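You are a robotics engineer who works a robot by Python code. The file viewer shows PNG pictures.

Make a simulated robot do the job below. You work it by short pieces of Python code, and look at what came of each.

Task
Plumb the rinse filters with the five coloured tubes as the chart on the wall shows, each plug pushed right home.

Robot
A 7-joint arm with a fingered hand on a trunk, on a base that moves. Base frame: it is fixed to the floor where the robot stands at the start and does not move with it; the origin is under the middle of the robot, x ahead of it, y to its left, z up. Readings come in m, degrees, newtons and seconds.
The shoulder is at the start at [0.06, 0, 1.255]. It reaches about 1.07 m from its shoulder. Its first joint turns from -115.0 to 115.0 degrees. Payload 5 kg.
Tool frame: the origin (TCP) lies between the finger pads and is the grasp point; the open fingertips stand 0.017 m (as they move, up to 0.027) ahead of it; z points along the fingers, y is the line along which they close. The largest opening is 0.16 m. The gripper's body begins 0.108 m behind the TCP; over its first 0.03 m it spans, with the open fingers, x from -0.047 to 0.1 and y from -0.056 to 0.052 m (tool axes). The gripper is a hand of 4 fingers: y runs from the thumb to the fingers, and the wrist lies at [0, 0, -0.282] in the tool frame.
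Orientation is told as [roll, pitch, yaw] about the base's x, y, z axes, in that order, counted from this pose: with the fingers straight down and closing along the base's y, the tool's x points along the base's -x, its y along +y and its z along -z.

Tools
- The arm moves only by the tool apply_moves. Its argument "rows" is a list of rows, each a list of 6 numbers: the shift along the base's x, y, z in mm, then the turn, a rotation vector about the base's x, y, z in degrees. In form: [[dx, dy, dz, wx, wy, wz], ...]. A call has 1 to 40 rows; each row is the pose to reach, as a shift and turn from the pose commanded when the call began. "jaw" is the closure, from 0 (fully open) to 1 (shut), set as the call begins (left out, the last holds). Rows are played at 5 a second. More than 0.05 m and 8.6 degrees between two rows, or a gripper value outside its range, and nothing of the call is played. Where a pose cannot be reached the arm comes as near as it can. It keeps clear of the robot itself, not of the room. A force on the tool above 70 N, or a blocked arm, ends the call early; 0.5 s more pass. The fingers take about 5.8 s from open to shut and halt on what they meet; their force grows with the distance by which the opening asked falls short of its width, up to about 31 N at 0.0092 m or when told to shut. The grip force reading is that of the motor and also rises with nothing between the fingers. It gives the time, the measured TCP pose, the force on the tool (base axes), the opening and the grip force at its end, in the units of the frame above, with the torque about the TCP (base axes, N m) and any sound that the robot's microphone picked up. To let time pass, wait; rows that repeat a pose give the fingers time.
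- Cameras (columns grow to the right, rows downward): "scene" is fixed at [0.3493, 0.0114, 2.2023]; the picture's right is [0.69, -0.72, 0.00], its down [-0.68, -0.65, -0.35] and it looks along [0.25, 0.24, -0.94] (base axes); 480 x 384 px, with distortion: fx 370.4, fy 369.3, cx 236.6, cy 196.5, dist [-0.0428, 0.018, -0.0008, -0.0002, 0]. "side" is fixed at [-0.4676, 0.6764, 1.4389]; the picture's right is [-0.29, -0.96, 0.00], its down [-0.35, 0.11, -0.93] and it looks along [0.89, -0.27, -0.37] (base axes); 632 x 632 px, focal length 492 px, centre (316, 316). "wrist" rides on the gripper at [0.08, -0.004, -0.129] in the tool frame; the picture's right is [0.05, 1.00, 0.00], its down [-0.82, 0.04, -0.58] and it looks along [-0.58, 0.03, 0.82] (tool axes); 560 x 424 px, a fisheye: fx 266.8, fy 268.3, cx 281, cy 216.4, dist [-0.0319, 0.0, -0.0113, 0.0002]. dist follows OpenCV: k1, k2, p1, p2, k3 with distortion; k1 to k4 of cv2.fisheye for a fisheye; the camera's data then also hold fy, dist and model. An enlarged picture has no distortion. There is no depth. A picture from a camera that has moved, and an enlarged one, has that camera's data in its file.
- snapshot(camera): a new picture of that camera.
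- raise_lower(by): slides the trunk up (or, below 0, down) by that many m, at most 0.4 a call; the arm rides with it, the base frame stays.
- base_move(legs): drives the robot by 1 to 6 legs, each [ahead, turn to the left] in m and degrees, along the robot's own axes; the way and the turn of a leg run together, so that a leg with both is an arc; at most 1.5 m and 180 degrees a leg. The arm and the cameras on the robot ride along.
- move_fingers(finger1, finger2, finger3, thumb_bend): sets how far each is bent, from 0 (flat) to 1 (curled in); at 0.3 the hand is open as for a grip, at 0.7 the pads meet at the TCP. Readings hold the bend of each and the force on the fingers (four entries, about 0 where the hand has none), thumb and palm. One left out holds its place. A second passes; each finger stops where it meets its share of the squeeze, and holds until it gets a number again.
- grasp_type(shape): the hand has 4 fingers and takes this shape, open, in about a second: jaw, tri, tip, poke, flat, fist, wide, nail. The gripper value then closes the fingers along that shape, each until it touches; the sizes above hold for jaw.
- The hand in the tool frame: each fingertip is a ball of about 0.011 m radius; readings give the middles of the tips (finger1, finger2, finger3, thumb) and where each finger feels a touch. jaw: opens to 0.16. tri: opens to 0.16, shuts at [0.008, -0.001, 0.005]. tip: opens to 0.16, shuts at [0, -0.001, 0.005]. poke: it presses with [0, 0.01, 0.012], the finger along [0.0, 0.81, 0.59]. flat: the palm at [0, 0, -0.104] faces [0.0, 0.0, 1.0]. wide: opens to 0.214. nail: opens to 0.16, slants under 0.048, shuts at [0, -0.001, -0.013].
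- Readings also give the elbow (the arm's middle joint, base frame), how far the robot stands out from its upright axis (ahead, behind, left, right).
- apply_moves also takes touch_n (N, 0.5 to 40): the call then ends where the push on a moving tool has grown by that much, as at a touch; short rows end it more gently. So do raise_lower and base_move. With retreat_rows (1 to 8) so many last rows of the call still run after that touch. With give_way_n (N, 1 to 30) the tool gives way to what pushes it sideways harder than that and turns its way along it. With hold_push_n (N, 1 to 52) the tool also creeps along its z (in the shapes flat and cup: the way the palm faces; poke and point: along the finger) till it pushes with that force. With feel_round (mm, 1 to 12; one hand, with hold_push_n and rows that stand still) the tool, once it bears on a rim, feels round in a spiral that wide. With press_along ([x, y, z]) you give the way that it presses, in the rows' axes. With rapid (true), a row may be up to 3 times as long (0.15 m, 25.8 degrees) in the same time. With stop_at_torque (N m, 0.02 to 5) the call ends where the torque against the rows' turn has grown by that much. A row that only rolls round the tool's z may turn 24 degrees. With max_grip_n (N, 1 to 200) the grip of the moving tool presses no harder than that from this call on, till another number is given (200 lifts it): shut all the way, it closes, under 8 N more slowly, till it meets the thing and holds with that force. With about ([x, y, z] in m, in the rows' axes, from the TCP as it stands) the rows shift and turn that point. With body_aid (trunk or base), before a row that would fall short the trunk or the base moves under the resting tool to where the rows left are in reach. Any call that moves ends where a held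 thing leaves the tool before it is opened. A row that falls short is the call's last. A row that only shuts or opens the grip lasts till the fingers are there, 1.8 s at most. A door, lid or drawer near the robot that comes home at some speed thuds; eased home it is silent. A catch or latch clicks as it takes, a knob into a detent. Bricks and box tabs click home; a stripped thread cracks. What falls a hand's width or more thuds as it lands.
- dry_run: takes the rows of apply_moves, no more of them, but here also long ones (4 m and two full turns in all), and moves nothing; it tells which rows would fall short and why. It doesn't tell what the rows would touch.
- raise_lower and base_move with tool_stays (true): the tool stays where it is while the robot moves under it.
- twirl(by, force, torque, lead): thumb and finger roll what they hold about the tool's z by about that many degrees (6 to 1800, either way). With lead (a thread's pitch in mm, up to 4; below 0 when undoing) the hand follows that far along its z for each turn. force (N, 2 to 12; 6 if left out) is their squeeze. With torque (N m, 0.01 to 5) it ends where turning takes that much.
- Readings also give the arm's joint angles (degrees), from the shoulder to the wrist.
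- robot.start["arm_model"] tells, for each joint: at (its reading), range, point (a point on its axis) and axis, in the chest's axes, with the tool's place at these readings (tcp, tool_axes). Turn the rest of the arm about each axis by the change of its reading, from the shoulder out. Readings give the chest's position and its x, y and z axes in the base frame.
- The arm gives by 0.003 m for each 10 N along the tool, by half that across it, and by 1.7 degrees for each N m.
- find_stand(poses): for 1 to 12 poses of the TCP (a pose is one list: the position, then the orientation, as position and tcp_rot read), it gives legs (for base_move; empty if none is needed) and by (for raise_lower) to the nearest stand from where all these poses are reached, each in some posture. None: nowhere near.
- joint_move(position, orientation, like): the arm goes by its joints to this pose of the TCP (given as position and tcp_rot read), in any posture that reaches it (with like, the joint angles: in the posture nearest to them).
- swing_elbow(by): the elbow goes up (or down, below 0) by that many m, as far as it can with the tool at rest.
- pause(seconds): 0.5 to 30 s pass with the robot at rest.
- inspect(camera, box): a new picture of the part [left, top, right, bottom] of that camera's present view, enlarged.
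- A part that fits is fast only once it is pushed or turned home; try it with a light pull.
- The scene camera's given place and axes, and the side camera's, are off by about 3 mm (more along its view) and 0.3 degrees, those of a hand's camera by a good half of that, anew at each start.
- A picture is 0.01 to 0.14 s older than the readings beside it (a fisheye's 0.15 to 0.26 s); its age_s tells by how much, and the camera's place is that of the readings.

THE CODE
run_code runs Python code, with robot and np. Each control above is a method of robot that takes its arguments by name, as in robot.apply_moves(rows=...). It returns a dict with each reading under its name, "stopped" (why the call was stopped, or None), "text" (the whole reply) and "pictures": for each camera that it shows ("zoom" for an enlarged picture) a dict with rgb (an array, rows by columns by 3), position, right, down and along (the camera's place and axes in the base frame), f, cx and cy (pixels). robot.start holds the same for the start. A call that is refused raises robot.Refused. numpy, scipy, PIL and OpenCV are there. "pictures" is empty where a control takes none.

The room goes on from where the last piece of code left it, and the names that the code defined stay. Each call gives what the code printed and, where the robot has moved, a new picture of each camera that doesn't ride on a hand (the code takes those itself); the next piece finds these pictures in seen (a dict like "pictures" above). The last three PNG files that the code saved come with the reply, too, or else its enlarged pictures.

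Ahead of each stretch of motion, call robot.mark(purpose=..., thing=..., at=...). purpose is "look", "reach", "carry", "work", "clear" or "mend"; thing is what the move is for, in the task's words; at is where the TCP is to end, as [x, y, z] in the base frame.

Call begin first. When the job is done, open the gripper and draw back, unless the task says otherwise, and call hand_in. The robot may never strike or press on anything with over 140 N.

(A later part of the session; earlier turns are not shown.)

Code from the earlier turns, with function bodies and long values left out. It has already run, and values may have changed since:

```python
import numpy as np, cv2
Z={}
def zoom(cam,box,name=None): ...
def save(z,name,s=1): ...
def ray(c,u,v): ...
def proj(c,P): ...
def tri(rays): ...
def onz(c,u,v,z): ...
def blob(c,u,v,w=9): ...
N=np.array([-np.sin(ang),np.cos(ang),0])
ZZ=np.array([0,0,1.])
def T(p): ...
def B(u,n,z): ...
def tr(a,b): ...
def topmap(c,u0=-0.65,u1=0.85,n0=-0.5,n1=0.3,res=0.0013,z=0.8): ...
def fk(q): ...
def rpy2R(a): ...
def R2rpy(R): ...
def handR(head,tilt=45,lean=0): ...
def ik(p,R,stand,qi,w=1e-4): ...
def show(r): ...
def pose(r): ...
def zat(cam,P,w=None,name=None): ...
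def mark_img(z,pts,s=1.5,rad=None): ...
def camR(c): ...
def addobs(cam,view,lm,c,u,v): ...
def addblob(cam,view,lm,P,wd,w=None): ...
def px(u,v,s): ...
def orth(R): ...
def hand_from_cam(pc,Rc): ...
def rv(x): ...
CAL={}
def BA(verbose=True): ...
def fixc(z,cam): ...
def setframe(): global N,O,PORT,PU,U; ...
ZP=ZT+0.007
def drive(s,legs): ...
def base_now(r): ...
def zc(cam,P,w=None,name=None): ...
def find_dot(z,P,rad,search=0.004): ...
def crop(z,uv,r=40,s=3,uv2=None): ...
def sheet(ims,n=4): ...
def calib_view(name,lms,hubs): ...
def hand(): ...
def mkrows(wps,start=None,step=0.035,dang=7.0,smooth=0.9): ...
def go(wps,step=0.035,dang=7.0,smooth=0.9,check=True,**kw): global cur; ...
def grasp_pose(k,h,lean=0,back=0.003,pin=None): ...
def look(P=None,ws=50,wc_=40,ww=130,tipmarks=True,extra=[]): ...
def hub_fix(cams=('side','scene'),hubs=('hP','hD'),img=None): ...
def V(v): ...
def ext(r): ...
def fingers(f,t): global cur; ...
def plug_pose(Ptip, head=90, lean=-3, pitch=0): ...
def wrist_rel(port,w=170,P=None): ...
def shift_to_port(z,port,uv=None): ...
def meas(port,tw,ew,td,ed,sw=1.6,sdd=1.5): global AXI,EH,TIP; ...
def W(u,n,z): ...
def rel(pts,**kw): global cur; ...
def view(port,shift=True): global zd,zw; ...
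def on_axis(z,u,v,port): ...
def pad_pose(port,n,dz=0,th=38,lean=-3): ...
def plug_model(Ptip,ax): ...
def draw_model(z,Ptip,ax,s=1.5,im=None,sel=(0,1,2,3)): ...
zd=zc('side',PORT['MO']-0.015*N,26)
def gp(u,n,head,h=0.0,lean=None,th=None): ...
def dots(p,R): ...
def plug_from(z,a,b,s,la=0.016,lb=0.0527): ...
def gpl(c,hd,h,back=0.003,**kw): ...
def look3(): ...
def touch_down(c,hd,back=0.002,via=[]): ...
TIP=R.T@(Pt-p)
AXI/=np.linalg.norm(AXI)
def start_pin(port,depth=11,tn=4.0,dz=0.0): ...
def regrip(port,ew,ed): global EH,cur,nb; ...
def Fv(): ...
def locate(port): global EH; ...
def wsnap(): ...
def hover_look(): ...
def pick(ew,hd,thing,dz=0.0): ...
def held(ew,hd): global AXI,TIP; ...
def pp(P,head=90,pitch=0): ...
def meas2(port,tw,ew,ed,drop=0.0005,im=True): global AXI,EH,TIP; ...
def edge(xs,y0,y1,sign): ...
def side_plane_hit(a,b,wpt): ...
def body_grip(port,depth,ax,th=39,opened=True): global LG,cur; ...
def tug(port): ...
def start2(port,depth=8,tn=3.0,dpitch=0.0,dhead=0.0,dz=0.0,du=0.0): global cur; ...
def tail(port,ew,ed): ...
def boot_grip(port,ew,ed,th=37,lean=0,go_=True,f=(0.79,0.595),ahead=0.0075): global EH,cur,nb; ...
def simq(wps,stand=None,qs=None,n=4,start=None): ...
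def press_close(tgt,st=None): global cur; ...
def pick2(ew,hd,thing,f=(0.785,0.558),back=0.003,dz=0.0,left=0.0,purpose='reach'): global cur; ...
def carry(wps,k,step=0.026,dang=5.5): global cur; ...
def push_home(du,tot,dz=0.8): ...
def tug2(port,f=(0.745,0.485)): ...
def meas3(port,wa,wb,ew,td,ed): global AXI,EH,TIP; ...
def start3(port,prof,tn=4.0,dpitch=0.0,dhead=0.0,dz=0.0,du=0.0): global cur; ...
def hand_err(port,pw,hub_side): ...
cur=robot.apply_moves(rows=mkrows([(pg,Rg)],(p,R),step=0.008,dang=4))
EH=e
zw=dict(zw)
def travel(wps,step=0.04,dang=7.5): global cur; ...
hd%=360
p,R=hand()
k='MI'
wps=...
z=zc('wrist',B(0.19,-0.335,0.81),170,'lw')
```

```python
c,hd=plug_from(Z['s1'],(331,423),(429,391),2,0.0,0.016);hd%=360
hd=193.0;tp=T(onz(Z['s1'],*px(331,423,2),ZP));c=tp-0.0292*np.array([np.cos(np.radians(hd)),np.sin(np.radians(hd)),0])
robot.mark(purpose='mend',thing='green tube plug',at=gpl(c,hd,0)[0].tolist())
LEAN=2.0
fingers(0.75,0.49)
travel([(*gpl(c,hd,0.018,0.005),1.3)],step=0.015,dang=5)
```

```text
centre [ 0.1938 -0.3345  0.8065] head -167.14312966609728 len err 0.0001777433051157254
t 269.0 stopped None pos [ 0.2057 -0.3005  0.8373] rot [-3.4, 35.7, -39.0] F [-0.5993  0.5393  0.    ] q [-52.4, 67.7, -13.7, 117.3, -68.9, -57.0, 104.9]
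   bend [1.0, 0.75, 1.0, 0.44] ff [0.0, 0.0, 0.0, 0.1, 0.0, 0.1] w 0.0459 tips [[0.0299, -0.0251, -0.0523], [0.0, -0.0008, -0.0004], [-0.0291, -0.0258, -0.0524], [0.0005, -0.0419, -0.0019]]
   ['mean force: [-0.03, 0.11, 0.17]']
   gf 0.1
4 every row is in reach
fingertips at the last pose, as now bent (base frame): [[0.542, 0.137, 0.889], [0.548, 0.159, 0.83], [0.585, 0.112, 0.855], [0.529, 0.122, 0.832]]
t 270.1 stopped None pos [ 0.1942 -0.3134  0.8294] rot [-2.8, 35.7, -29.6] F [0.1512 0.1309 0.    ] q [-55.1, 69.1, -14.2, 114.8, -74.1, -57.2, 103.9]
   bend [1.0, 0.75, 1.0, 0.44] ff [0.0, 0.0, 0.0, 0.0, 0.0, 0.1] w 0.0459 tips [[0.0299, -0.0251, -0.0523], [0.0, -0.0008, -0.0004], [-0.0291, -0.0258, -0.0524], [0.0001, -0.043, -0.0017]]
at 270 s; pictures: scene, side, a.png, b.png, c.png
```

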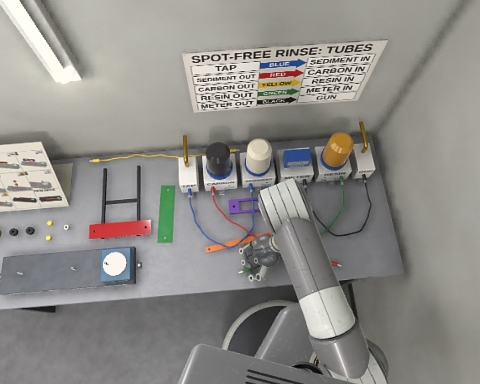

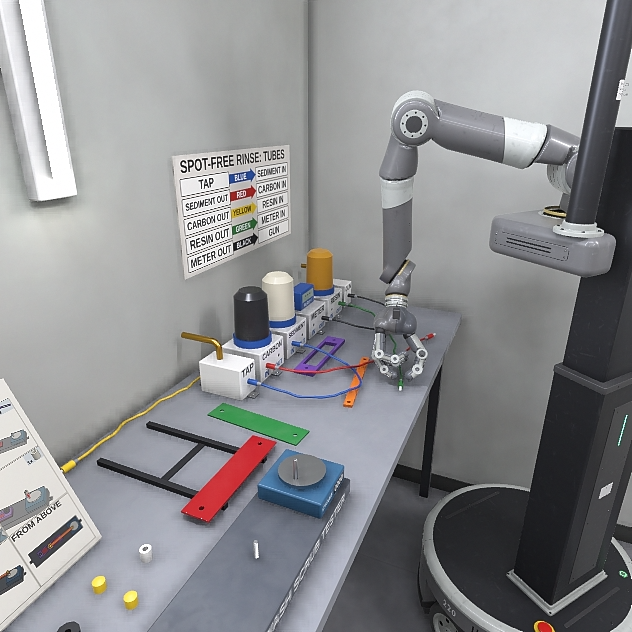

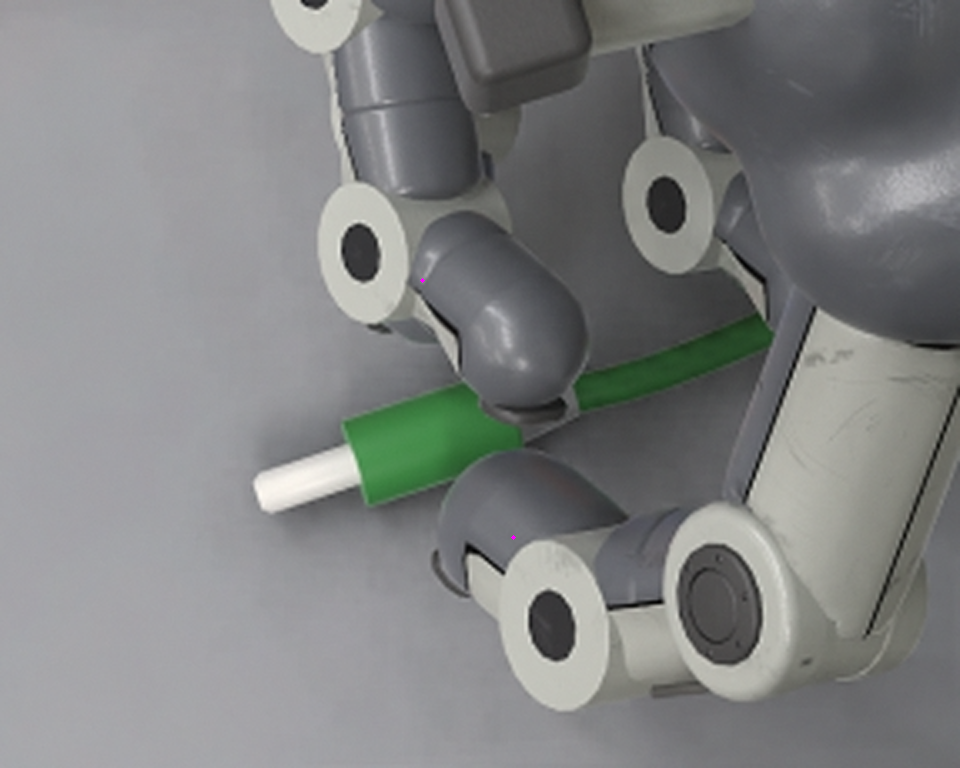

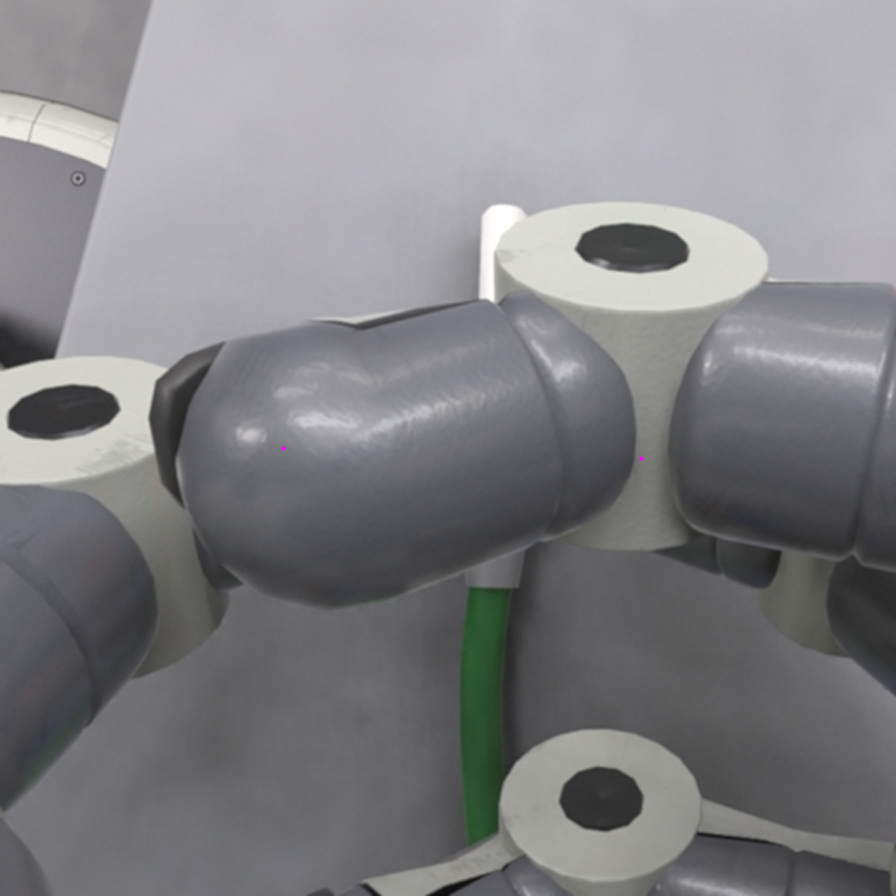

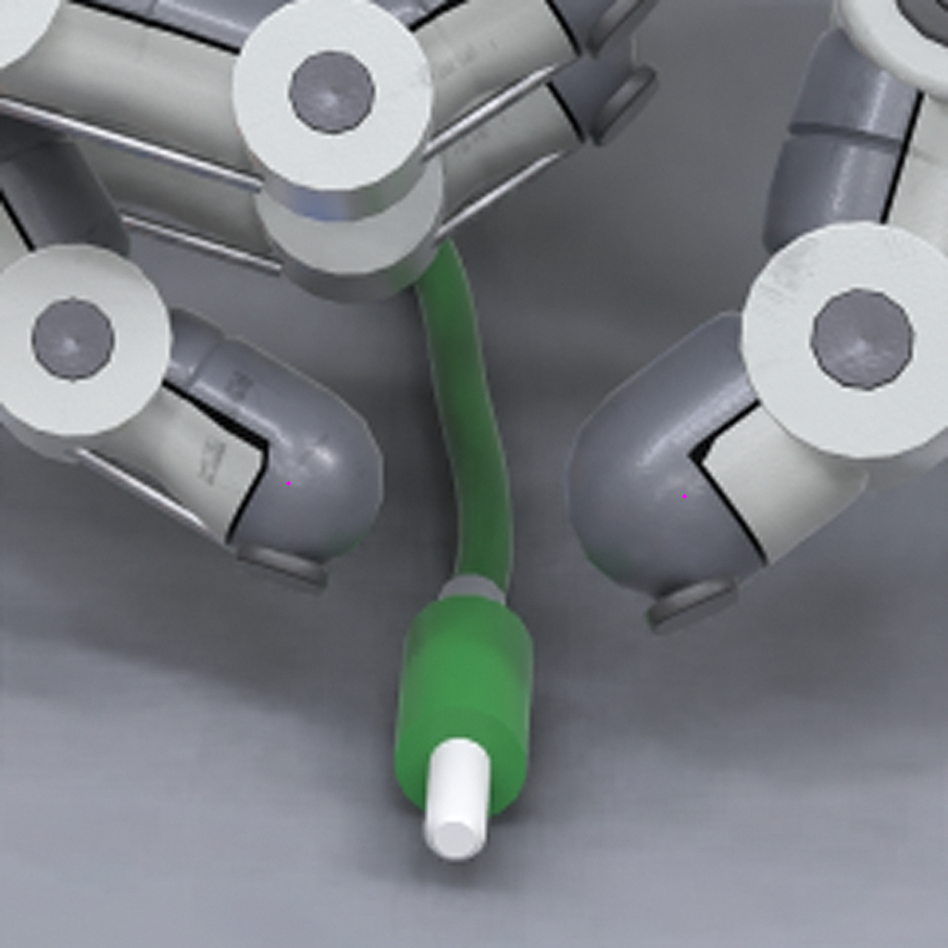

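```python
pick2((492,586),hd,'green tube plug',f=(0.77,0.577),left=0.003,back=0.0045,dz=-0.001,purpose='mend')
hand();look3()
```

```text
centre by wrist [ 0.1917 -0.3375  0.8065]
t 272.0 stopped None pos [ 0.1895 -0.3198  0.81  ] rot [-3.3, 36.5, -29.3] F [-4.0354  0.077  15.9   ] q [-54.5, 72.0, -13.1, 112.7, -73.6, -57.1, 103.0]
   bend [1.0, 0.75, 1.0, 0.47] ff [0.1, 9.7, 0.0, 0.0, 5.8, 0.1] w 0.0436 tips [[0.0299, -0.0251, -0.0523], [0.0003, -0.0008, -0.0021], [-0.0291, -0.0258, -0.0524], [0.0008, -0.0417, -0.0057]]
   ['touch: [-, [-0.0061, -0.0062, 0.0089], -, [-0.0083, -0.0383, 0.0102]]']
t 273.3 stopped None pos [ 0.1909 -0.3226  0.8111] rot [-3.5, 36.3, -29.6] F [ 0.4927 -3.0129 15.    ] q [-54.5, 72.0, -13.2, 112.9, -73.9, -57.1, 103.1]
   bend [1.0, 0.77, 1.0, 0.56] ff [0.1, 8.8, 0.1, 0.0, 19.7, 0.1] w 0.0414 tips [[0.0299, -0.0251, -0.0523], [-0.0001, -0.0036, -0.0038], [-0.0291, -0.0258, -0.0524], [-0.0002, -0.031, -0.0048]]
   ['mean force: [-2.38, -2.17, 14.29]', 'touch: [-, [-0.0024, -0.0094, -0.0012], -, [-0.0067, -0.0229, 0.0045]]']
   gf 14.6
at 273 s; pictures: scene, side, a.png, b.png, c.png
```

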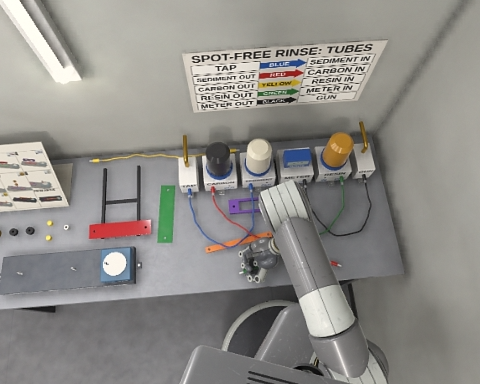

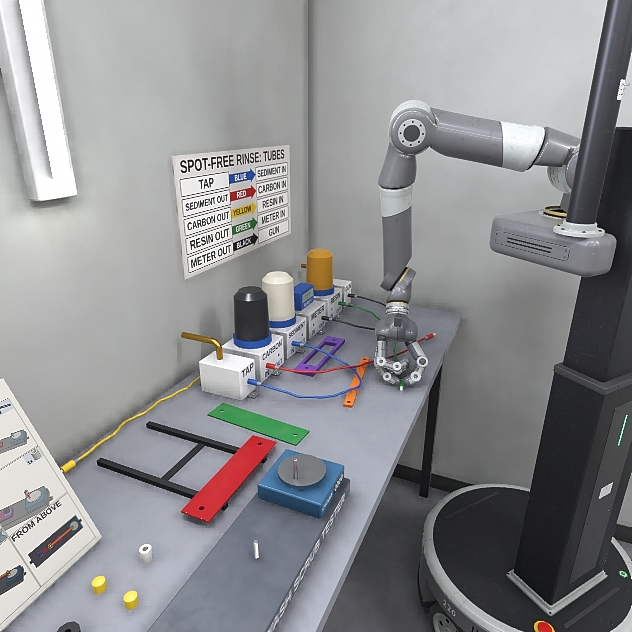

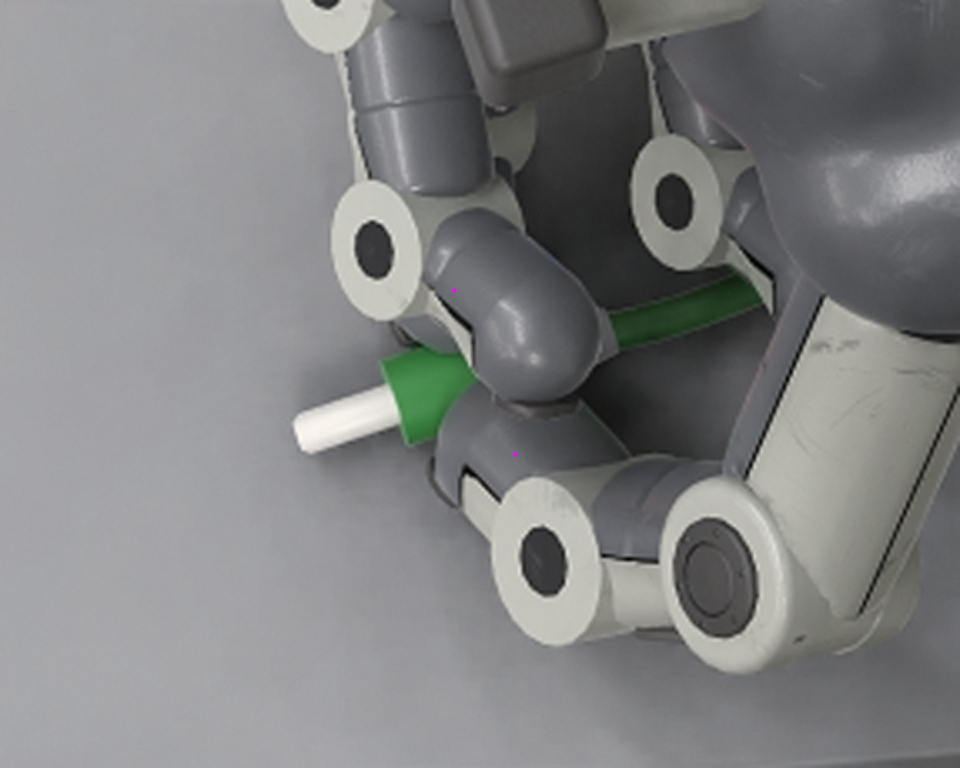

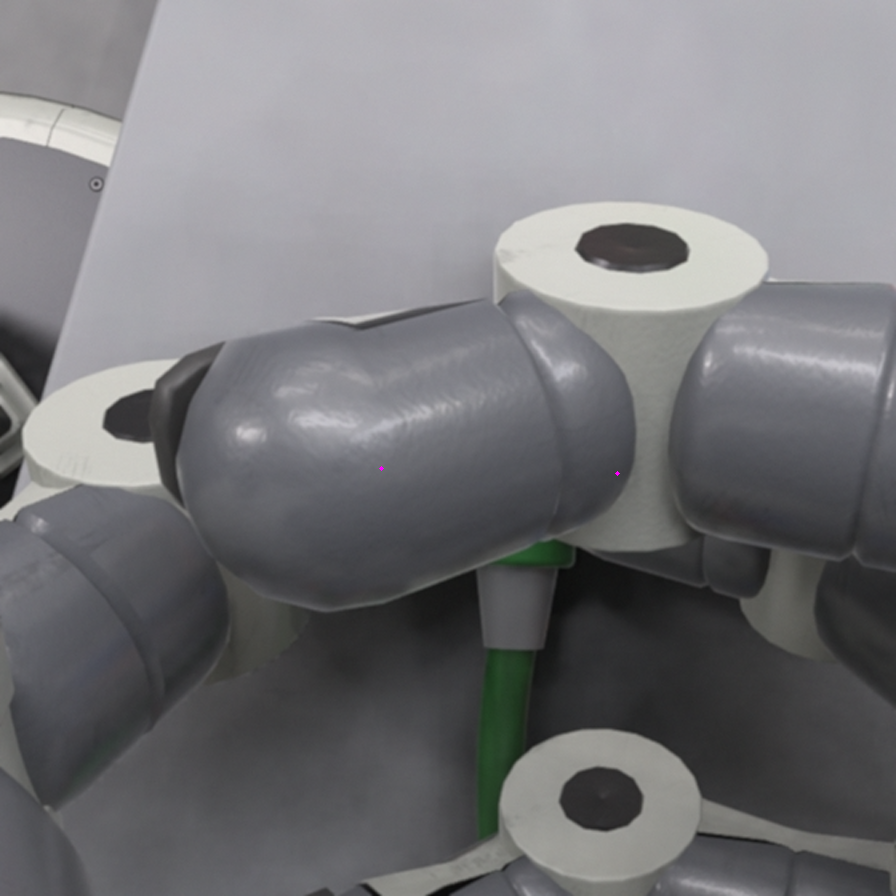

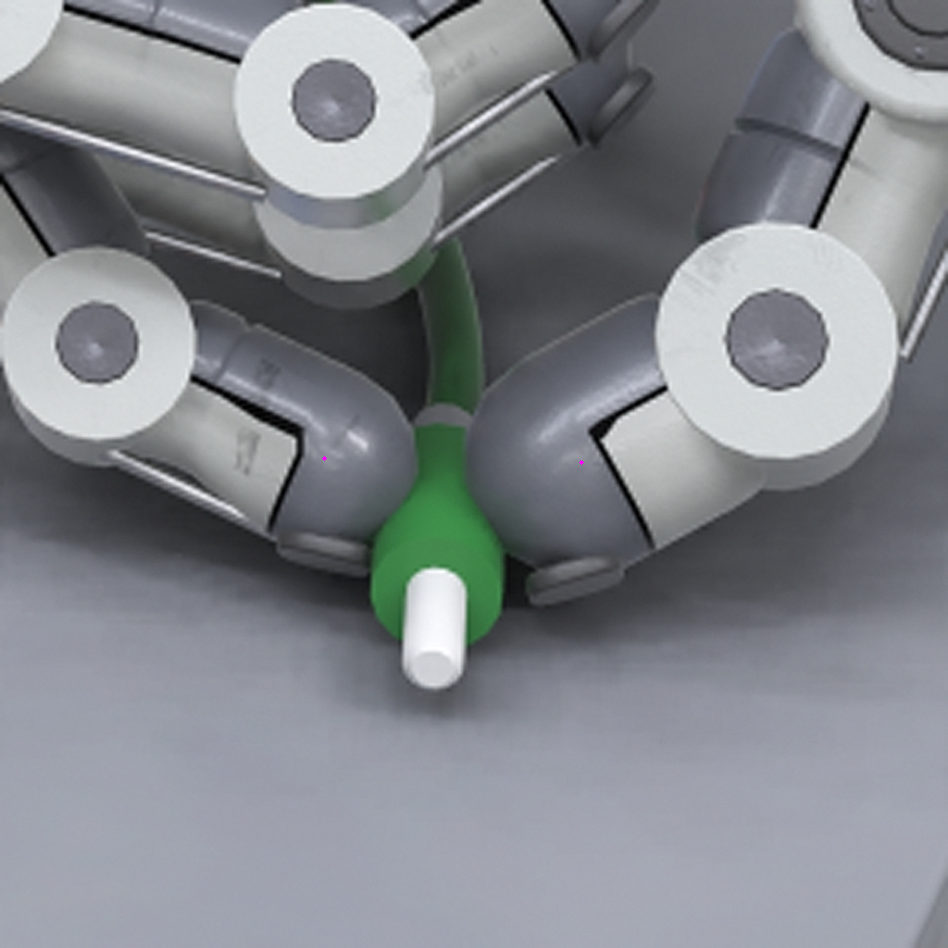

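```python
c,hd=plug_from(Z['ls'],(297,435),(617,330),2,0.0,0.0527);hd%=360
held((513,647),hd)
p,R=hand();k='MI'
wps=[(p+0.016*ZZ,R,3.5),pp(B(0.185,-0.295,0.84),176),pp(B(0.255,-0.19,0.854),143),pp(B(0.35,-0.085,0.85),109),pp(B(0.389,-0.037,0.841),93),(*pp(PORT[k]-0.012*N),1.5)]
robot.mark(purpose='carry',thing='green tube plug to METER IN',at=wps[-1][0].tolist())
carry(wps,k)
if cur['stopped'] is None: view(k)
```

```text
centre [ 0.1959 -0.3365  0.8065] head -167.07210651127141 len err 0.0002801313399965269
TIP [ 0.0206 -0.015   0.0209] AXI [0.8043 0.0067 0.5942]
25 every row is in reach
fingertips at the last pose, as now bent (base frame): [[0.867, 0.236, 0.907], [0.885, 0.226, 0.85], [0.834, 0.2, 0.873], [0.863, 0.244, 0.852]]
t 278.8 stopped None pos [ 0.4068 -0.039   0.8493] rot [-2.3, 36.0, -132.1] F [ 0.5541 -0.1816 -0.6   ] q [-40.1, 66.7, -8.7, 106.3, -7.4, -35.0, 118.8]
   bend [1.0, 0.77, 1.0, 0.57] ff [0.0, 7.6, 0.1, 0.0, 7.1, 0.0] w 0.0419 tips [[0.0299, -0.0251, -0.0523], [-0.0001, -0.0036, -0.0038], [-0.0291, -0.0258, -0.0524], [0.0004, -0.0299, -0.0041]]
   ['touch: [-, [-0.0034, -0.0092, 0.0048], -, [-0.0033, -0.0219, 0.0006]]']
shift [-1.0996  0.7978  0.3305]
shift [-1.1113  0.7995  0.3318]
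at 279 s; pictures: scene, side, a.png, b.png
```

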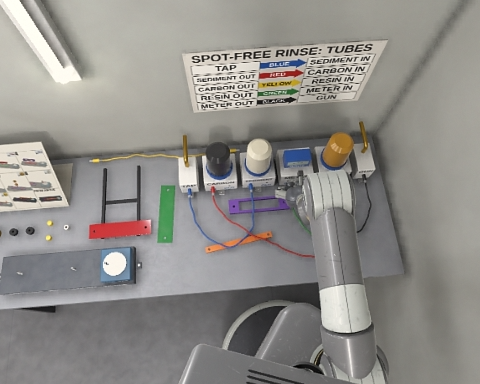

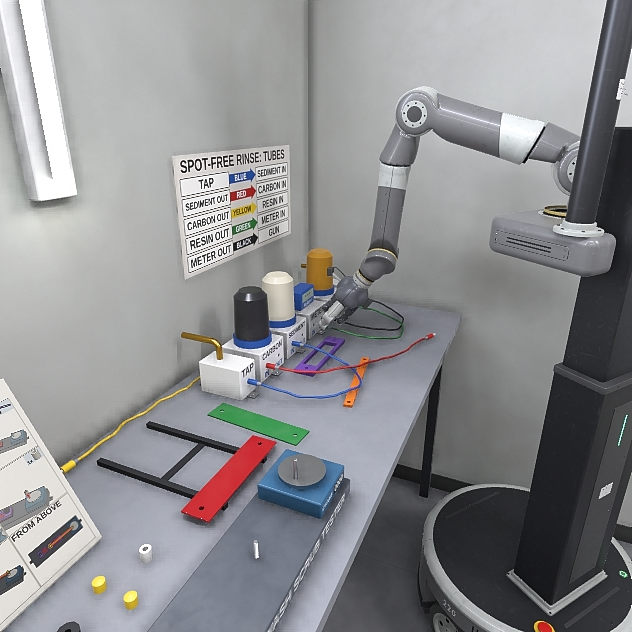

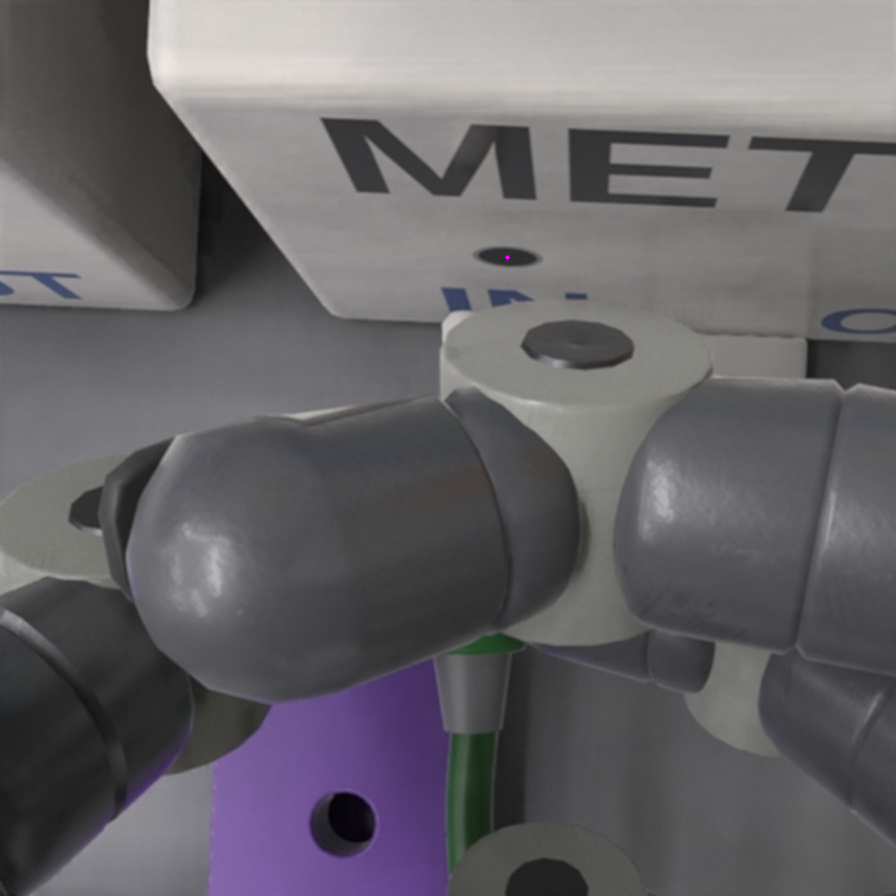

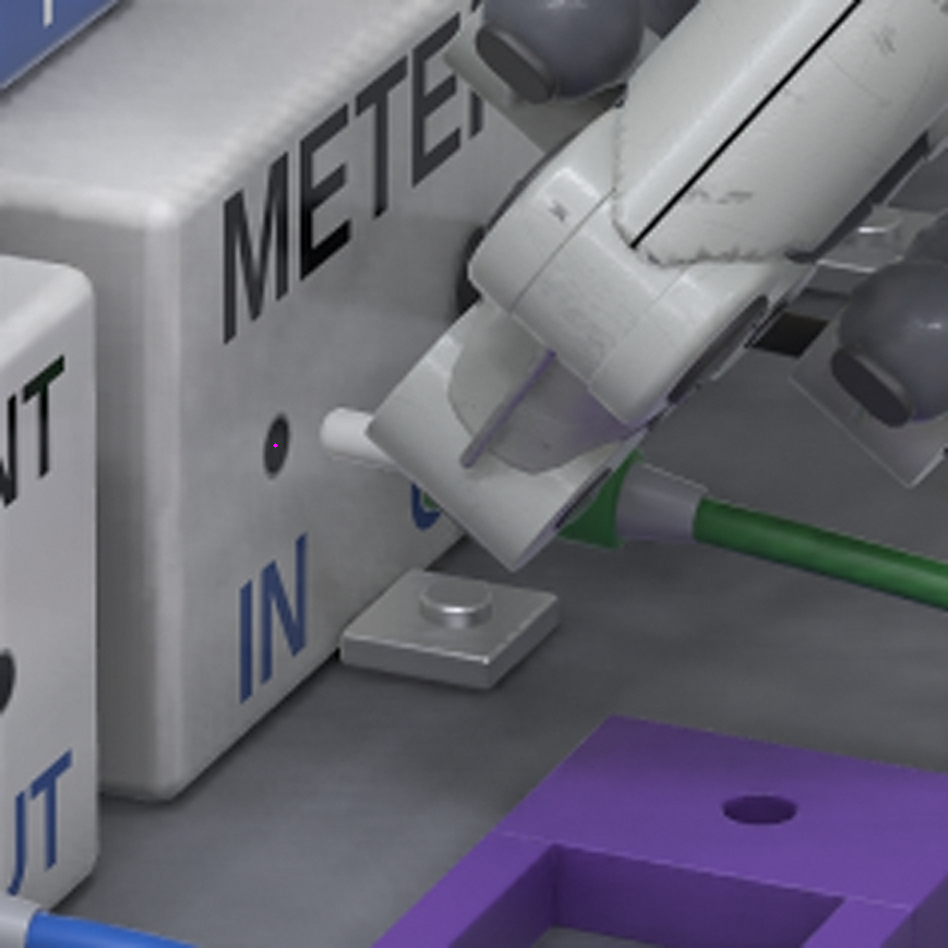

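```python
meas(k,(468,317),(473,730),(332,432),(703,520))
p,R=zw['H'];Pt=p+EH+R@TIP
save(draw_model(zd,Pt,R@AXI),'b');save(draw_model(zw,Pt,R@AXI,1.6),'a')
```

```text
tip-port mm [-4.0439 -9.6476  5.1293] len 0.05146377203793391 head 92.81711963048124 pitch 5.1049409190415185 res 0.00035221965214327 0.00041772290486386654
TIP [ 0.021  -0.0164  0.0189] AXI [ 0.8549 -0.0499  0.5163] theta 31.12887336794942
at 279 s; pictures: b.png, a.png
```

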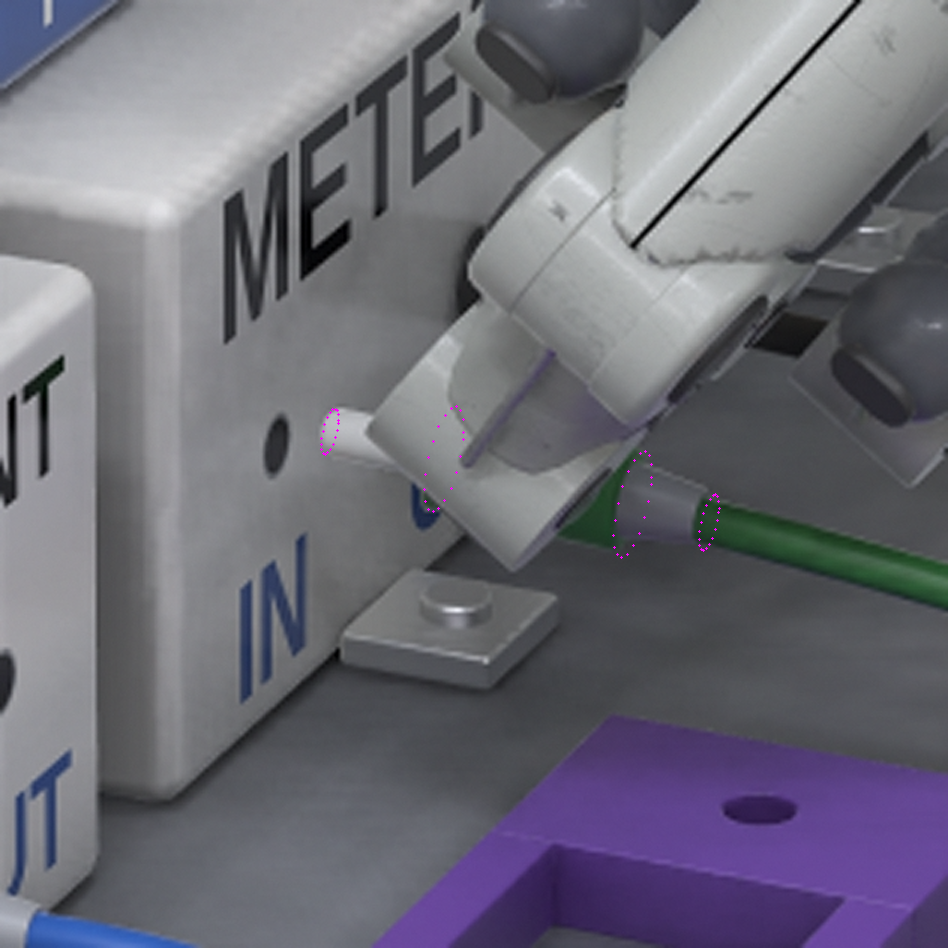

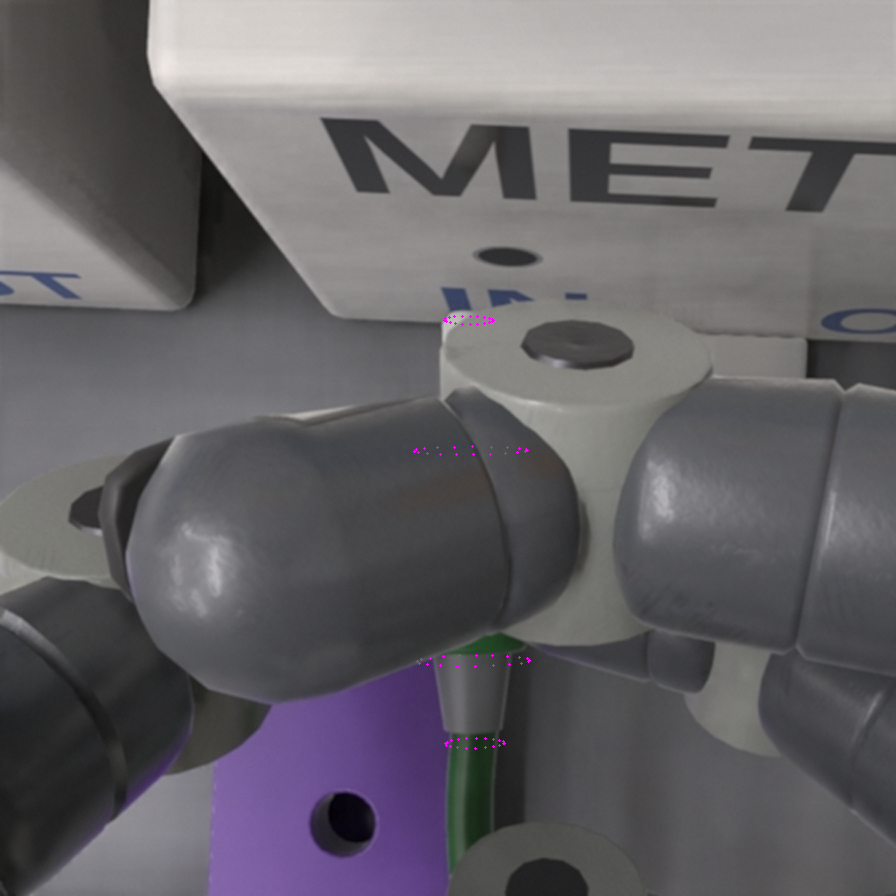

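```python
start3(k,[(-0.3,0),(2.5,0.1),(5.5,0.5),(8.5,0.8),(10.5,0.9)],tn=5.5,dpitch=-2.8,dhead=-2.5,dz=0.0)
hand();view(k,shift=False)
```

```text
end tcp [ 0.4077 -0.0182  0.844 ]
t 280.5 stopped stopped in row 6: the force on the tool changed by as much as was asked; the commanded pose now lies on the row's line, as far along as the tool got pos [ 0.4097 -0.0294  0.8435] rot [-2.1, 33.4, -134.2] F [-0.5291 -0.4583  0.8   ] q [-40.2, 66.9, -8.4, 103.1, -9.3, -28.2, 119.3]
   bend [1.0, 0.77, 1.0, 0.59] ff [0.1, 0.0, 0.1, 0.0, 0.0, 0.0] w 0.0409 tips [[0.0299, -0.0251, -0.0523], [-0.0001, -0.0041, -0.0047], [-0.0291, -0.0258, -0.0524], [0.0004, -0.0254, -0.0049]]
   ["stopped in row 6: the force on the tool changed by as much as was asked; the commanded pose now lies on the row's line, as far along as the tool got"]
at 281 s; pictures: scene, side, a.png, b.png
```

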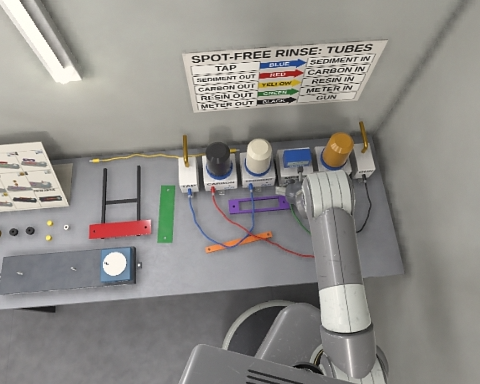

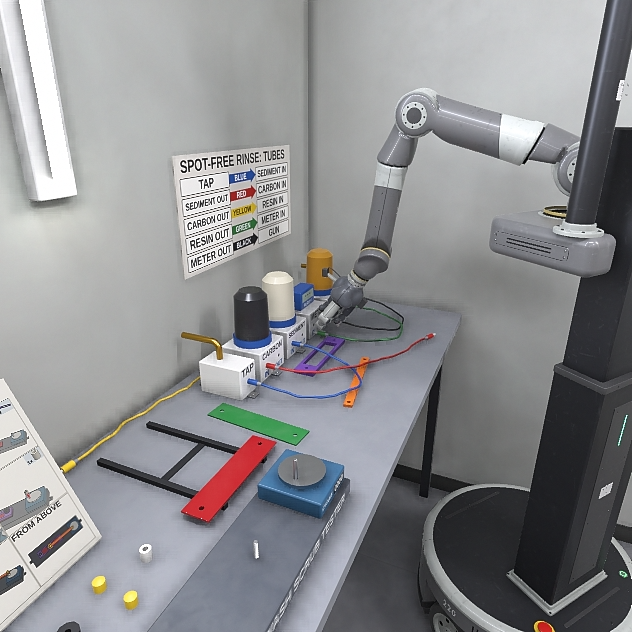

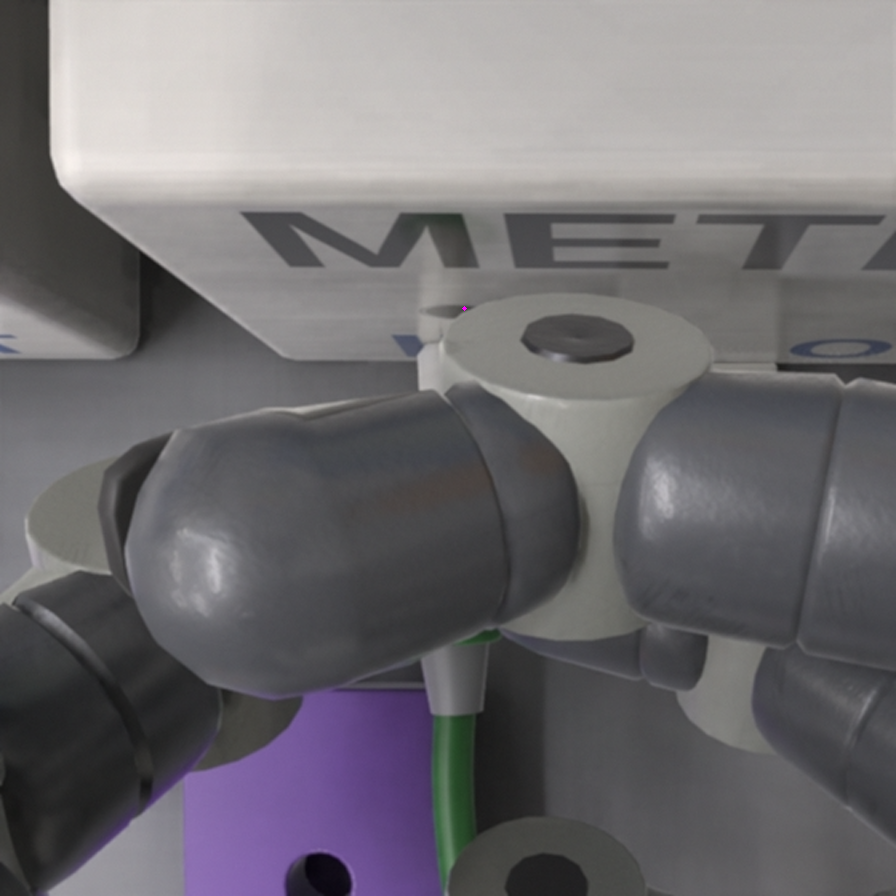

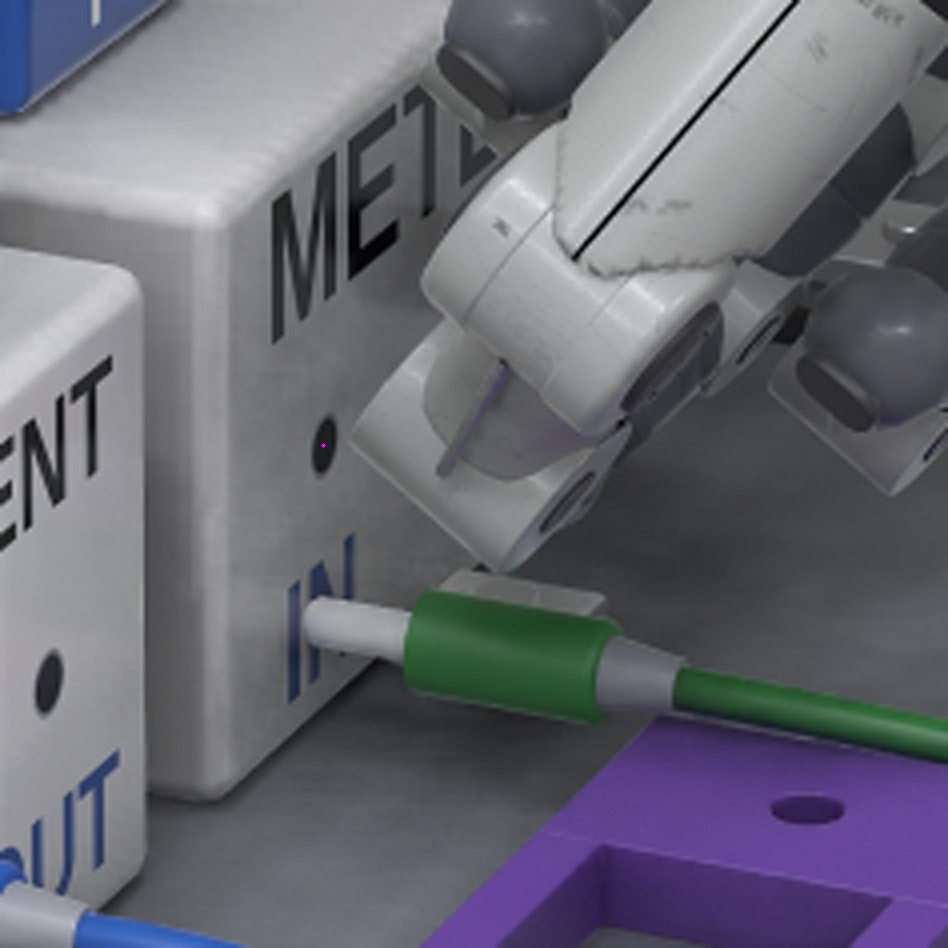

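```python
zw,e,b=shift_to_port(zw,k,px(455,311,1.6));print(V(e)*1e3)
p,R=zw['H'];EH=zw['position']-(p+R@CAL['m'][0])
Pt,e1=tri([ray(zw,*px(441,347,1.6)),ray(zd,*px(316,622,1.5))]);Pe,e2=tri([ray(zw,*px(455,712,1.6)),ray(zd,*px(681,688,1.5))])
print(T(Pt),T(Pe),np.linalg.norm(Pt-Pe),e1,e2)
for uv in [(185,730),(430,693),(330,690)]: print('frame',T(onz(zw,*px(*uv,1.6),0.8115)))
for uv in [(655,717),(420,945)]: print('frame s',T(onz(zd,*px(*uv,1.5),0.8115)))
print('hub',[V(x)*1e3 if i==0 else x for i,x in enumerate(hub_fix(cams=('scene',),img='c'))])
save(mark_img(zc('scene',Pe,60),[],2),'a')
```

```text
[ 1.0594  0.3258 -0.0383]
[ 0.3883 -0.0005  0.8158] [ 0.3902 -0.0519  0.8148] 0.051454975506703256 [np.float64(0.0004705493039602905), np.float64(0.00047054930396017296)] [np.float64(0.0002838786400470433), np.float64(0.00028387864004697863)]
frame [ 0.3504 -0.0548  0.8115]
frame [ 0.3861 -0.0492  0.8115]
frame [ 0.3715 -0.0489  0.8115]
frame s [ 0.3873 -0.0498  0.8115]
frame s [ 0.3112 -0.0499  0.8115]
hub [array([-4.5961,  6.4716, -1.183 ]), [np.float64(2.08), np.float64(1.96)]]
at 281 s; pictures: c.png, a.png
```

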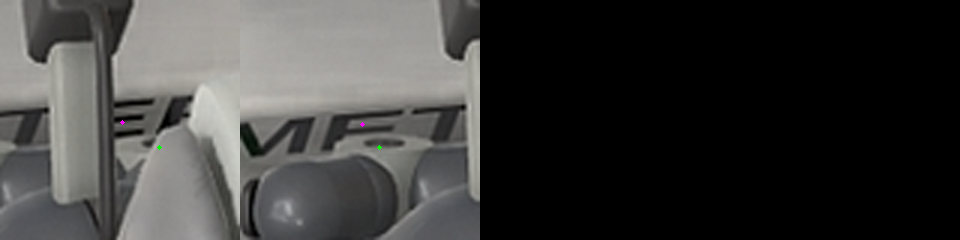

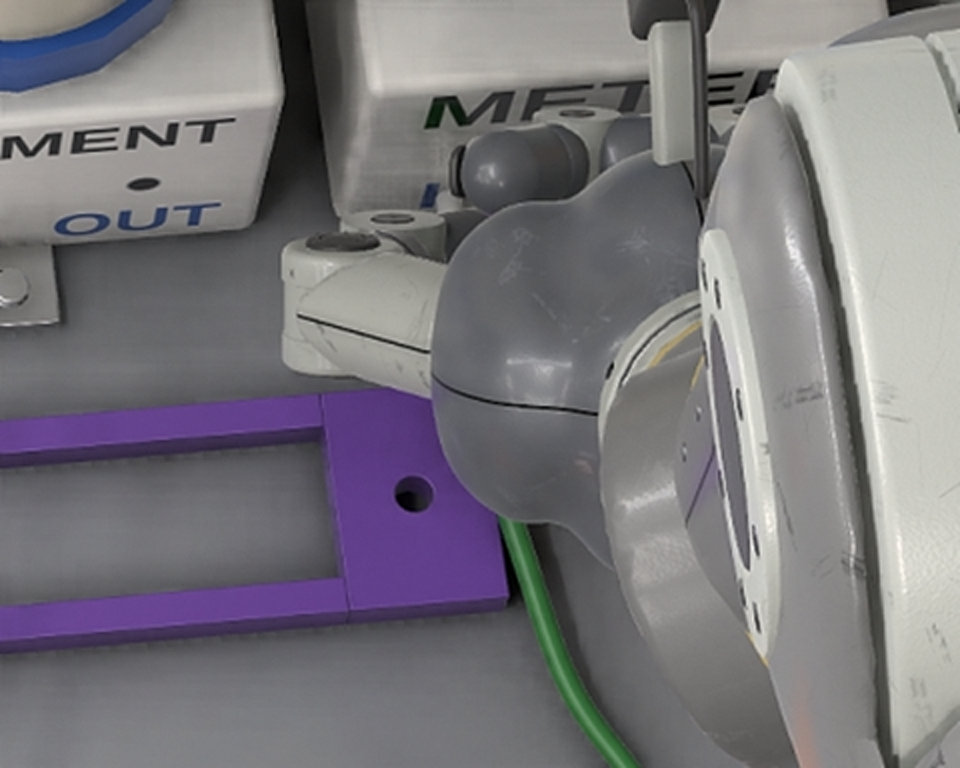

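```python
ax=(Pt-Pe)/np.linalg.norm(Pt-Pe);PADM=np.array([0,-0.0165,-0.0035])
e=hand_err(k,(455,311),(938,448));EH=e if np.linalg.norm(e-EH)<0.003 else EH
Rg=handR(91,33,0);Pg=Pt-0.0345*ax+0.0008*ZZ;pg=Pg-Rg@PADM-EH;print(T(pg))
robot.mark(purpose='mend',thing='green tube plug',at=pg.tolist())
fingers(0.735,0.515)
cur=robot.apply_moves(rows=mkrows([(pg+0.016*ZZ,Rg),(pg,Rg,1.5)],(p,R),step=0.009,dang=4,smooth=0.5),touch_n=8);show(cur);ext(cur)
hand();view(k,shift=False)
```

```text
hand err [ 0.9569  0.6271 -0.4516] res 0.21511287943574103 0.717042931452467
[ 0.4051 -0.0334  0.8135]
t 281.4 stopped None pos [ 0.4107 -0.0287  0.843 ] rot [-2.0, 33.3, -134.0] F [ 0.378   0.3273 -0.5   ] q [-40.2, 66.9, -8.4, 103.1, -9.4, -28.1, 119.3]
   bend [1.0, 0.73, 1.0, 0.44] ff [0.0, 0.0, 0.1, 0.0, 0.0, 0.0] w 0.0445 tips [[0.0299, -0.0251, -0.0523], [0.0001, 0.0049, 0.0023], [-0.0291, -0.0258, -0.0524], [0.0004, -0.0381, -0.003]]
   ['mean force: [0.12, -0.05, 0.09]']
   gf 0.1
t 283.1 stopped None pos [ 0.4091 -0.0339  0.8153] rot [-0.1, 32.9, -130.4] F [ 0.1964 -0.2268  1.8   ] q [-40.7, 70.5, -8.8, 100.9, -9.0, -29.3, 117.2]
   bend [1.0, 0.73, 1.0, 0.44] ff [0.0, 0.0, 0.1, 0.0, 0.1, 0.1] w 0.0445 tips [[0.0299, -0.0251, -0.0523], [0.0001, 0.0049, 0.0023], [-0.0291, -0.0258, -0.0524], [0.0004, -0.0381, -0.003]]
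at 283 s; pictures: scene, side, a.png, b.png
```

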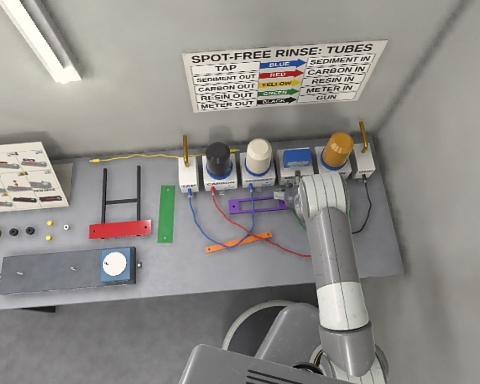

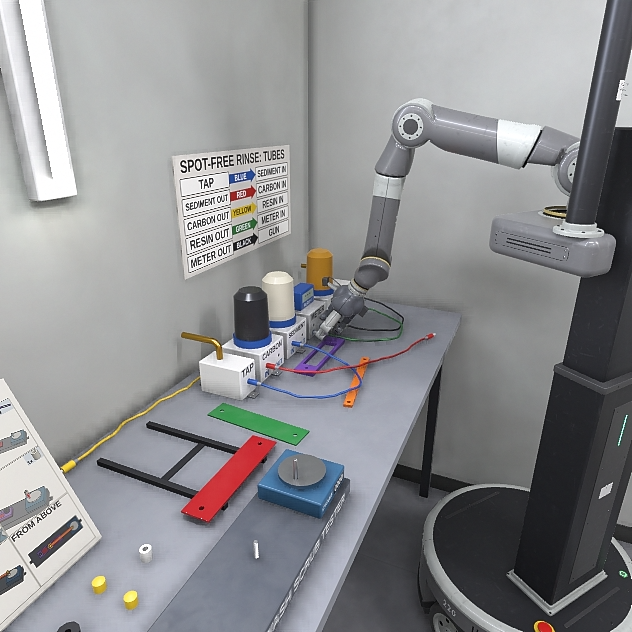

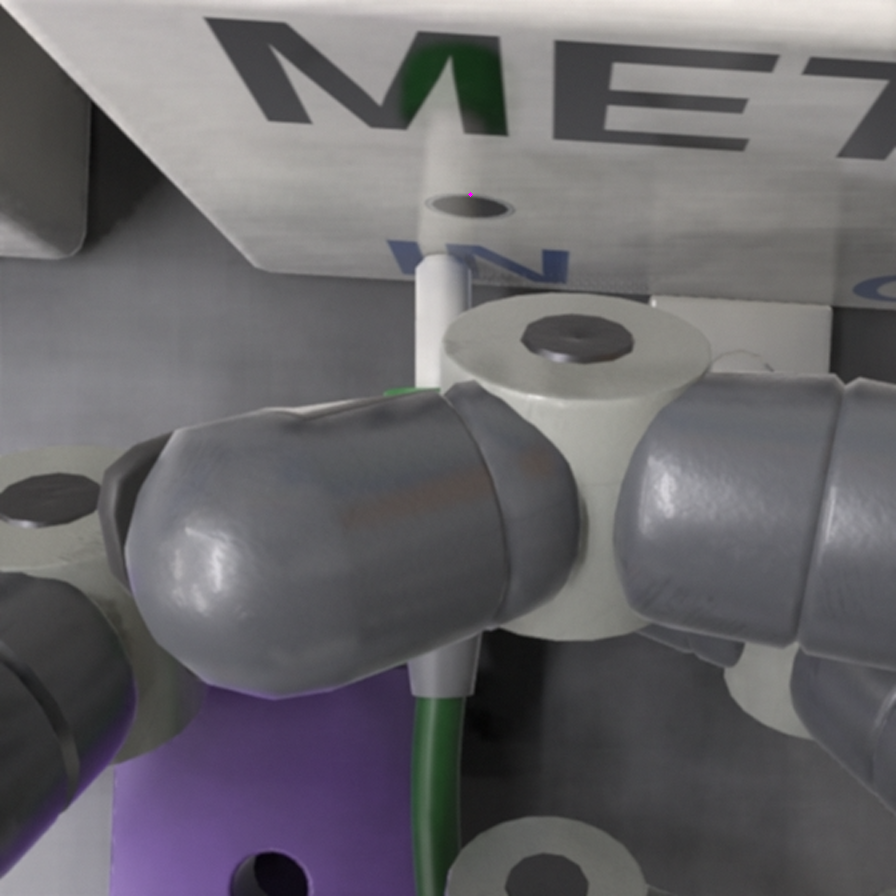

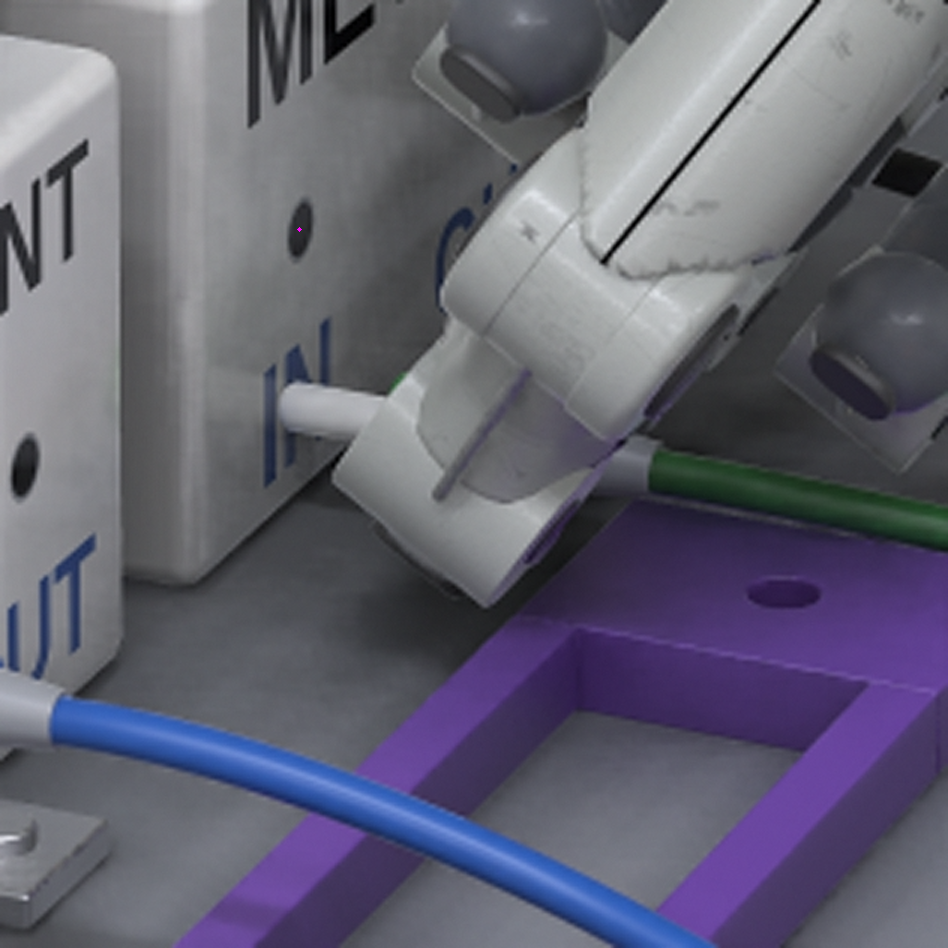

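```python
e=hand_err(k,(470,206),(944,428));p,R=zw['H']
zw=dict(zw);zw['position']=p+R@CAL['m'][0]+e
Pt,e1=tri([ray(zw,*px(444,260,1.6)),ray(zd,*px(292,407,1.5))]);Pe,e2=tri([ray(zw,*px(442,693,1.6)),ray(zd,*px(656,472,1.5))])
ax=(Pt-Pe)/np.linalg.norm(Pt-Pe);d=p+e+R@PADM-Pt;sx=np.cross(ax,ZZ);sx/=np.linalg.norm(sx);up=np.cross(sx,ax)
print(T(Pt),T(Pe),'pad rel. tip: along,right,up',d@ax*1e3,d@sx*1e3,d@up*1e3)
```

```text
hand err [-0.1985  1.9346 -2.1119] res 0.09089405491555913 0.30298018305192215
[ 0.3882 -0.0003  0.8158] [ 0.3903 -0.0514  0.8147] pad rel. tip: along,right,up -34.04723783481315 1.2255762099769214 1.6495262349503261
at 283 s; pictures: none, as the robot has not moved
```

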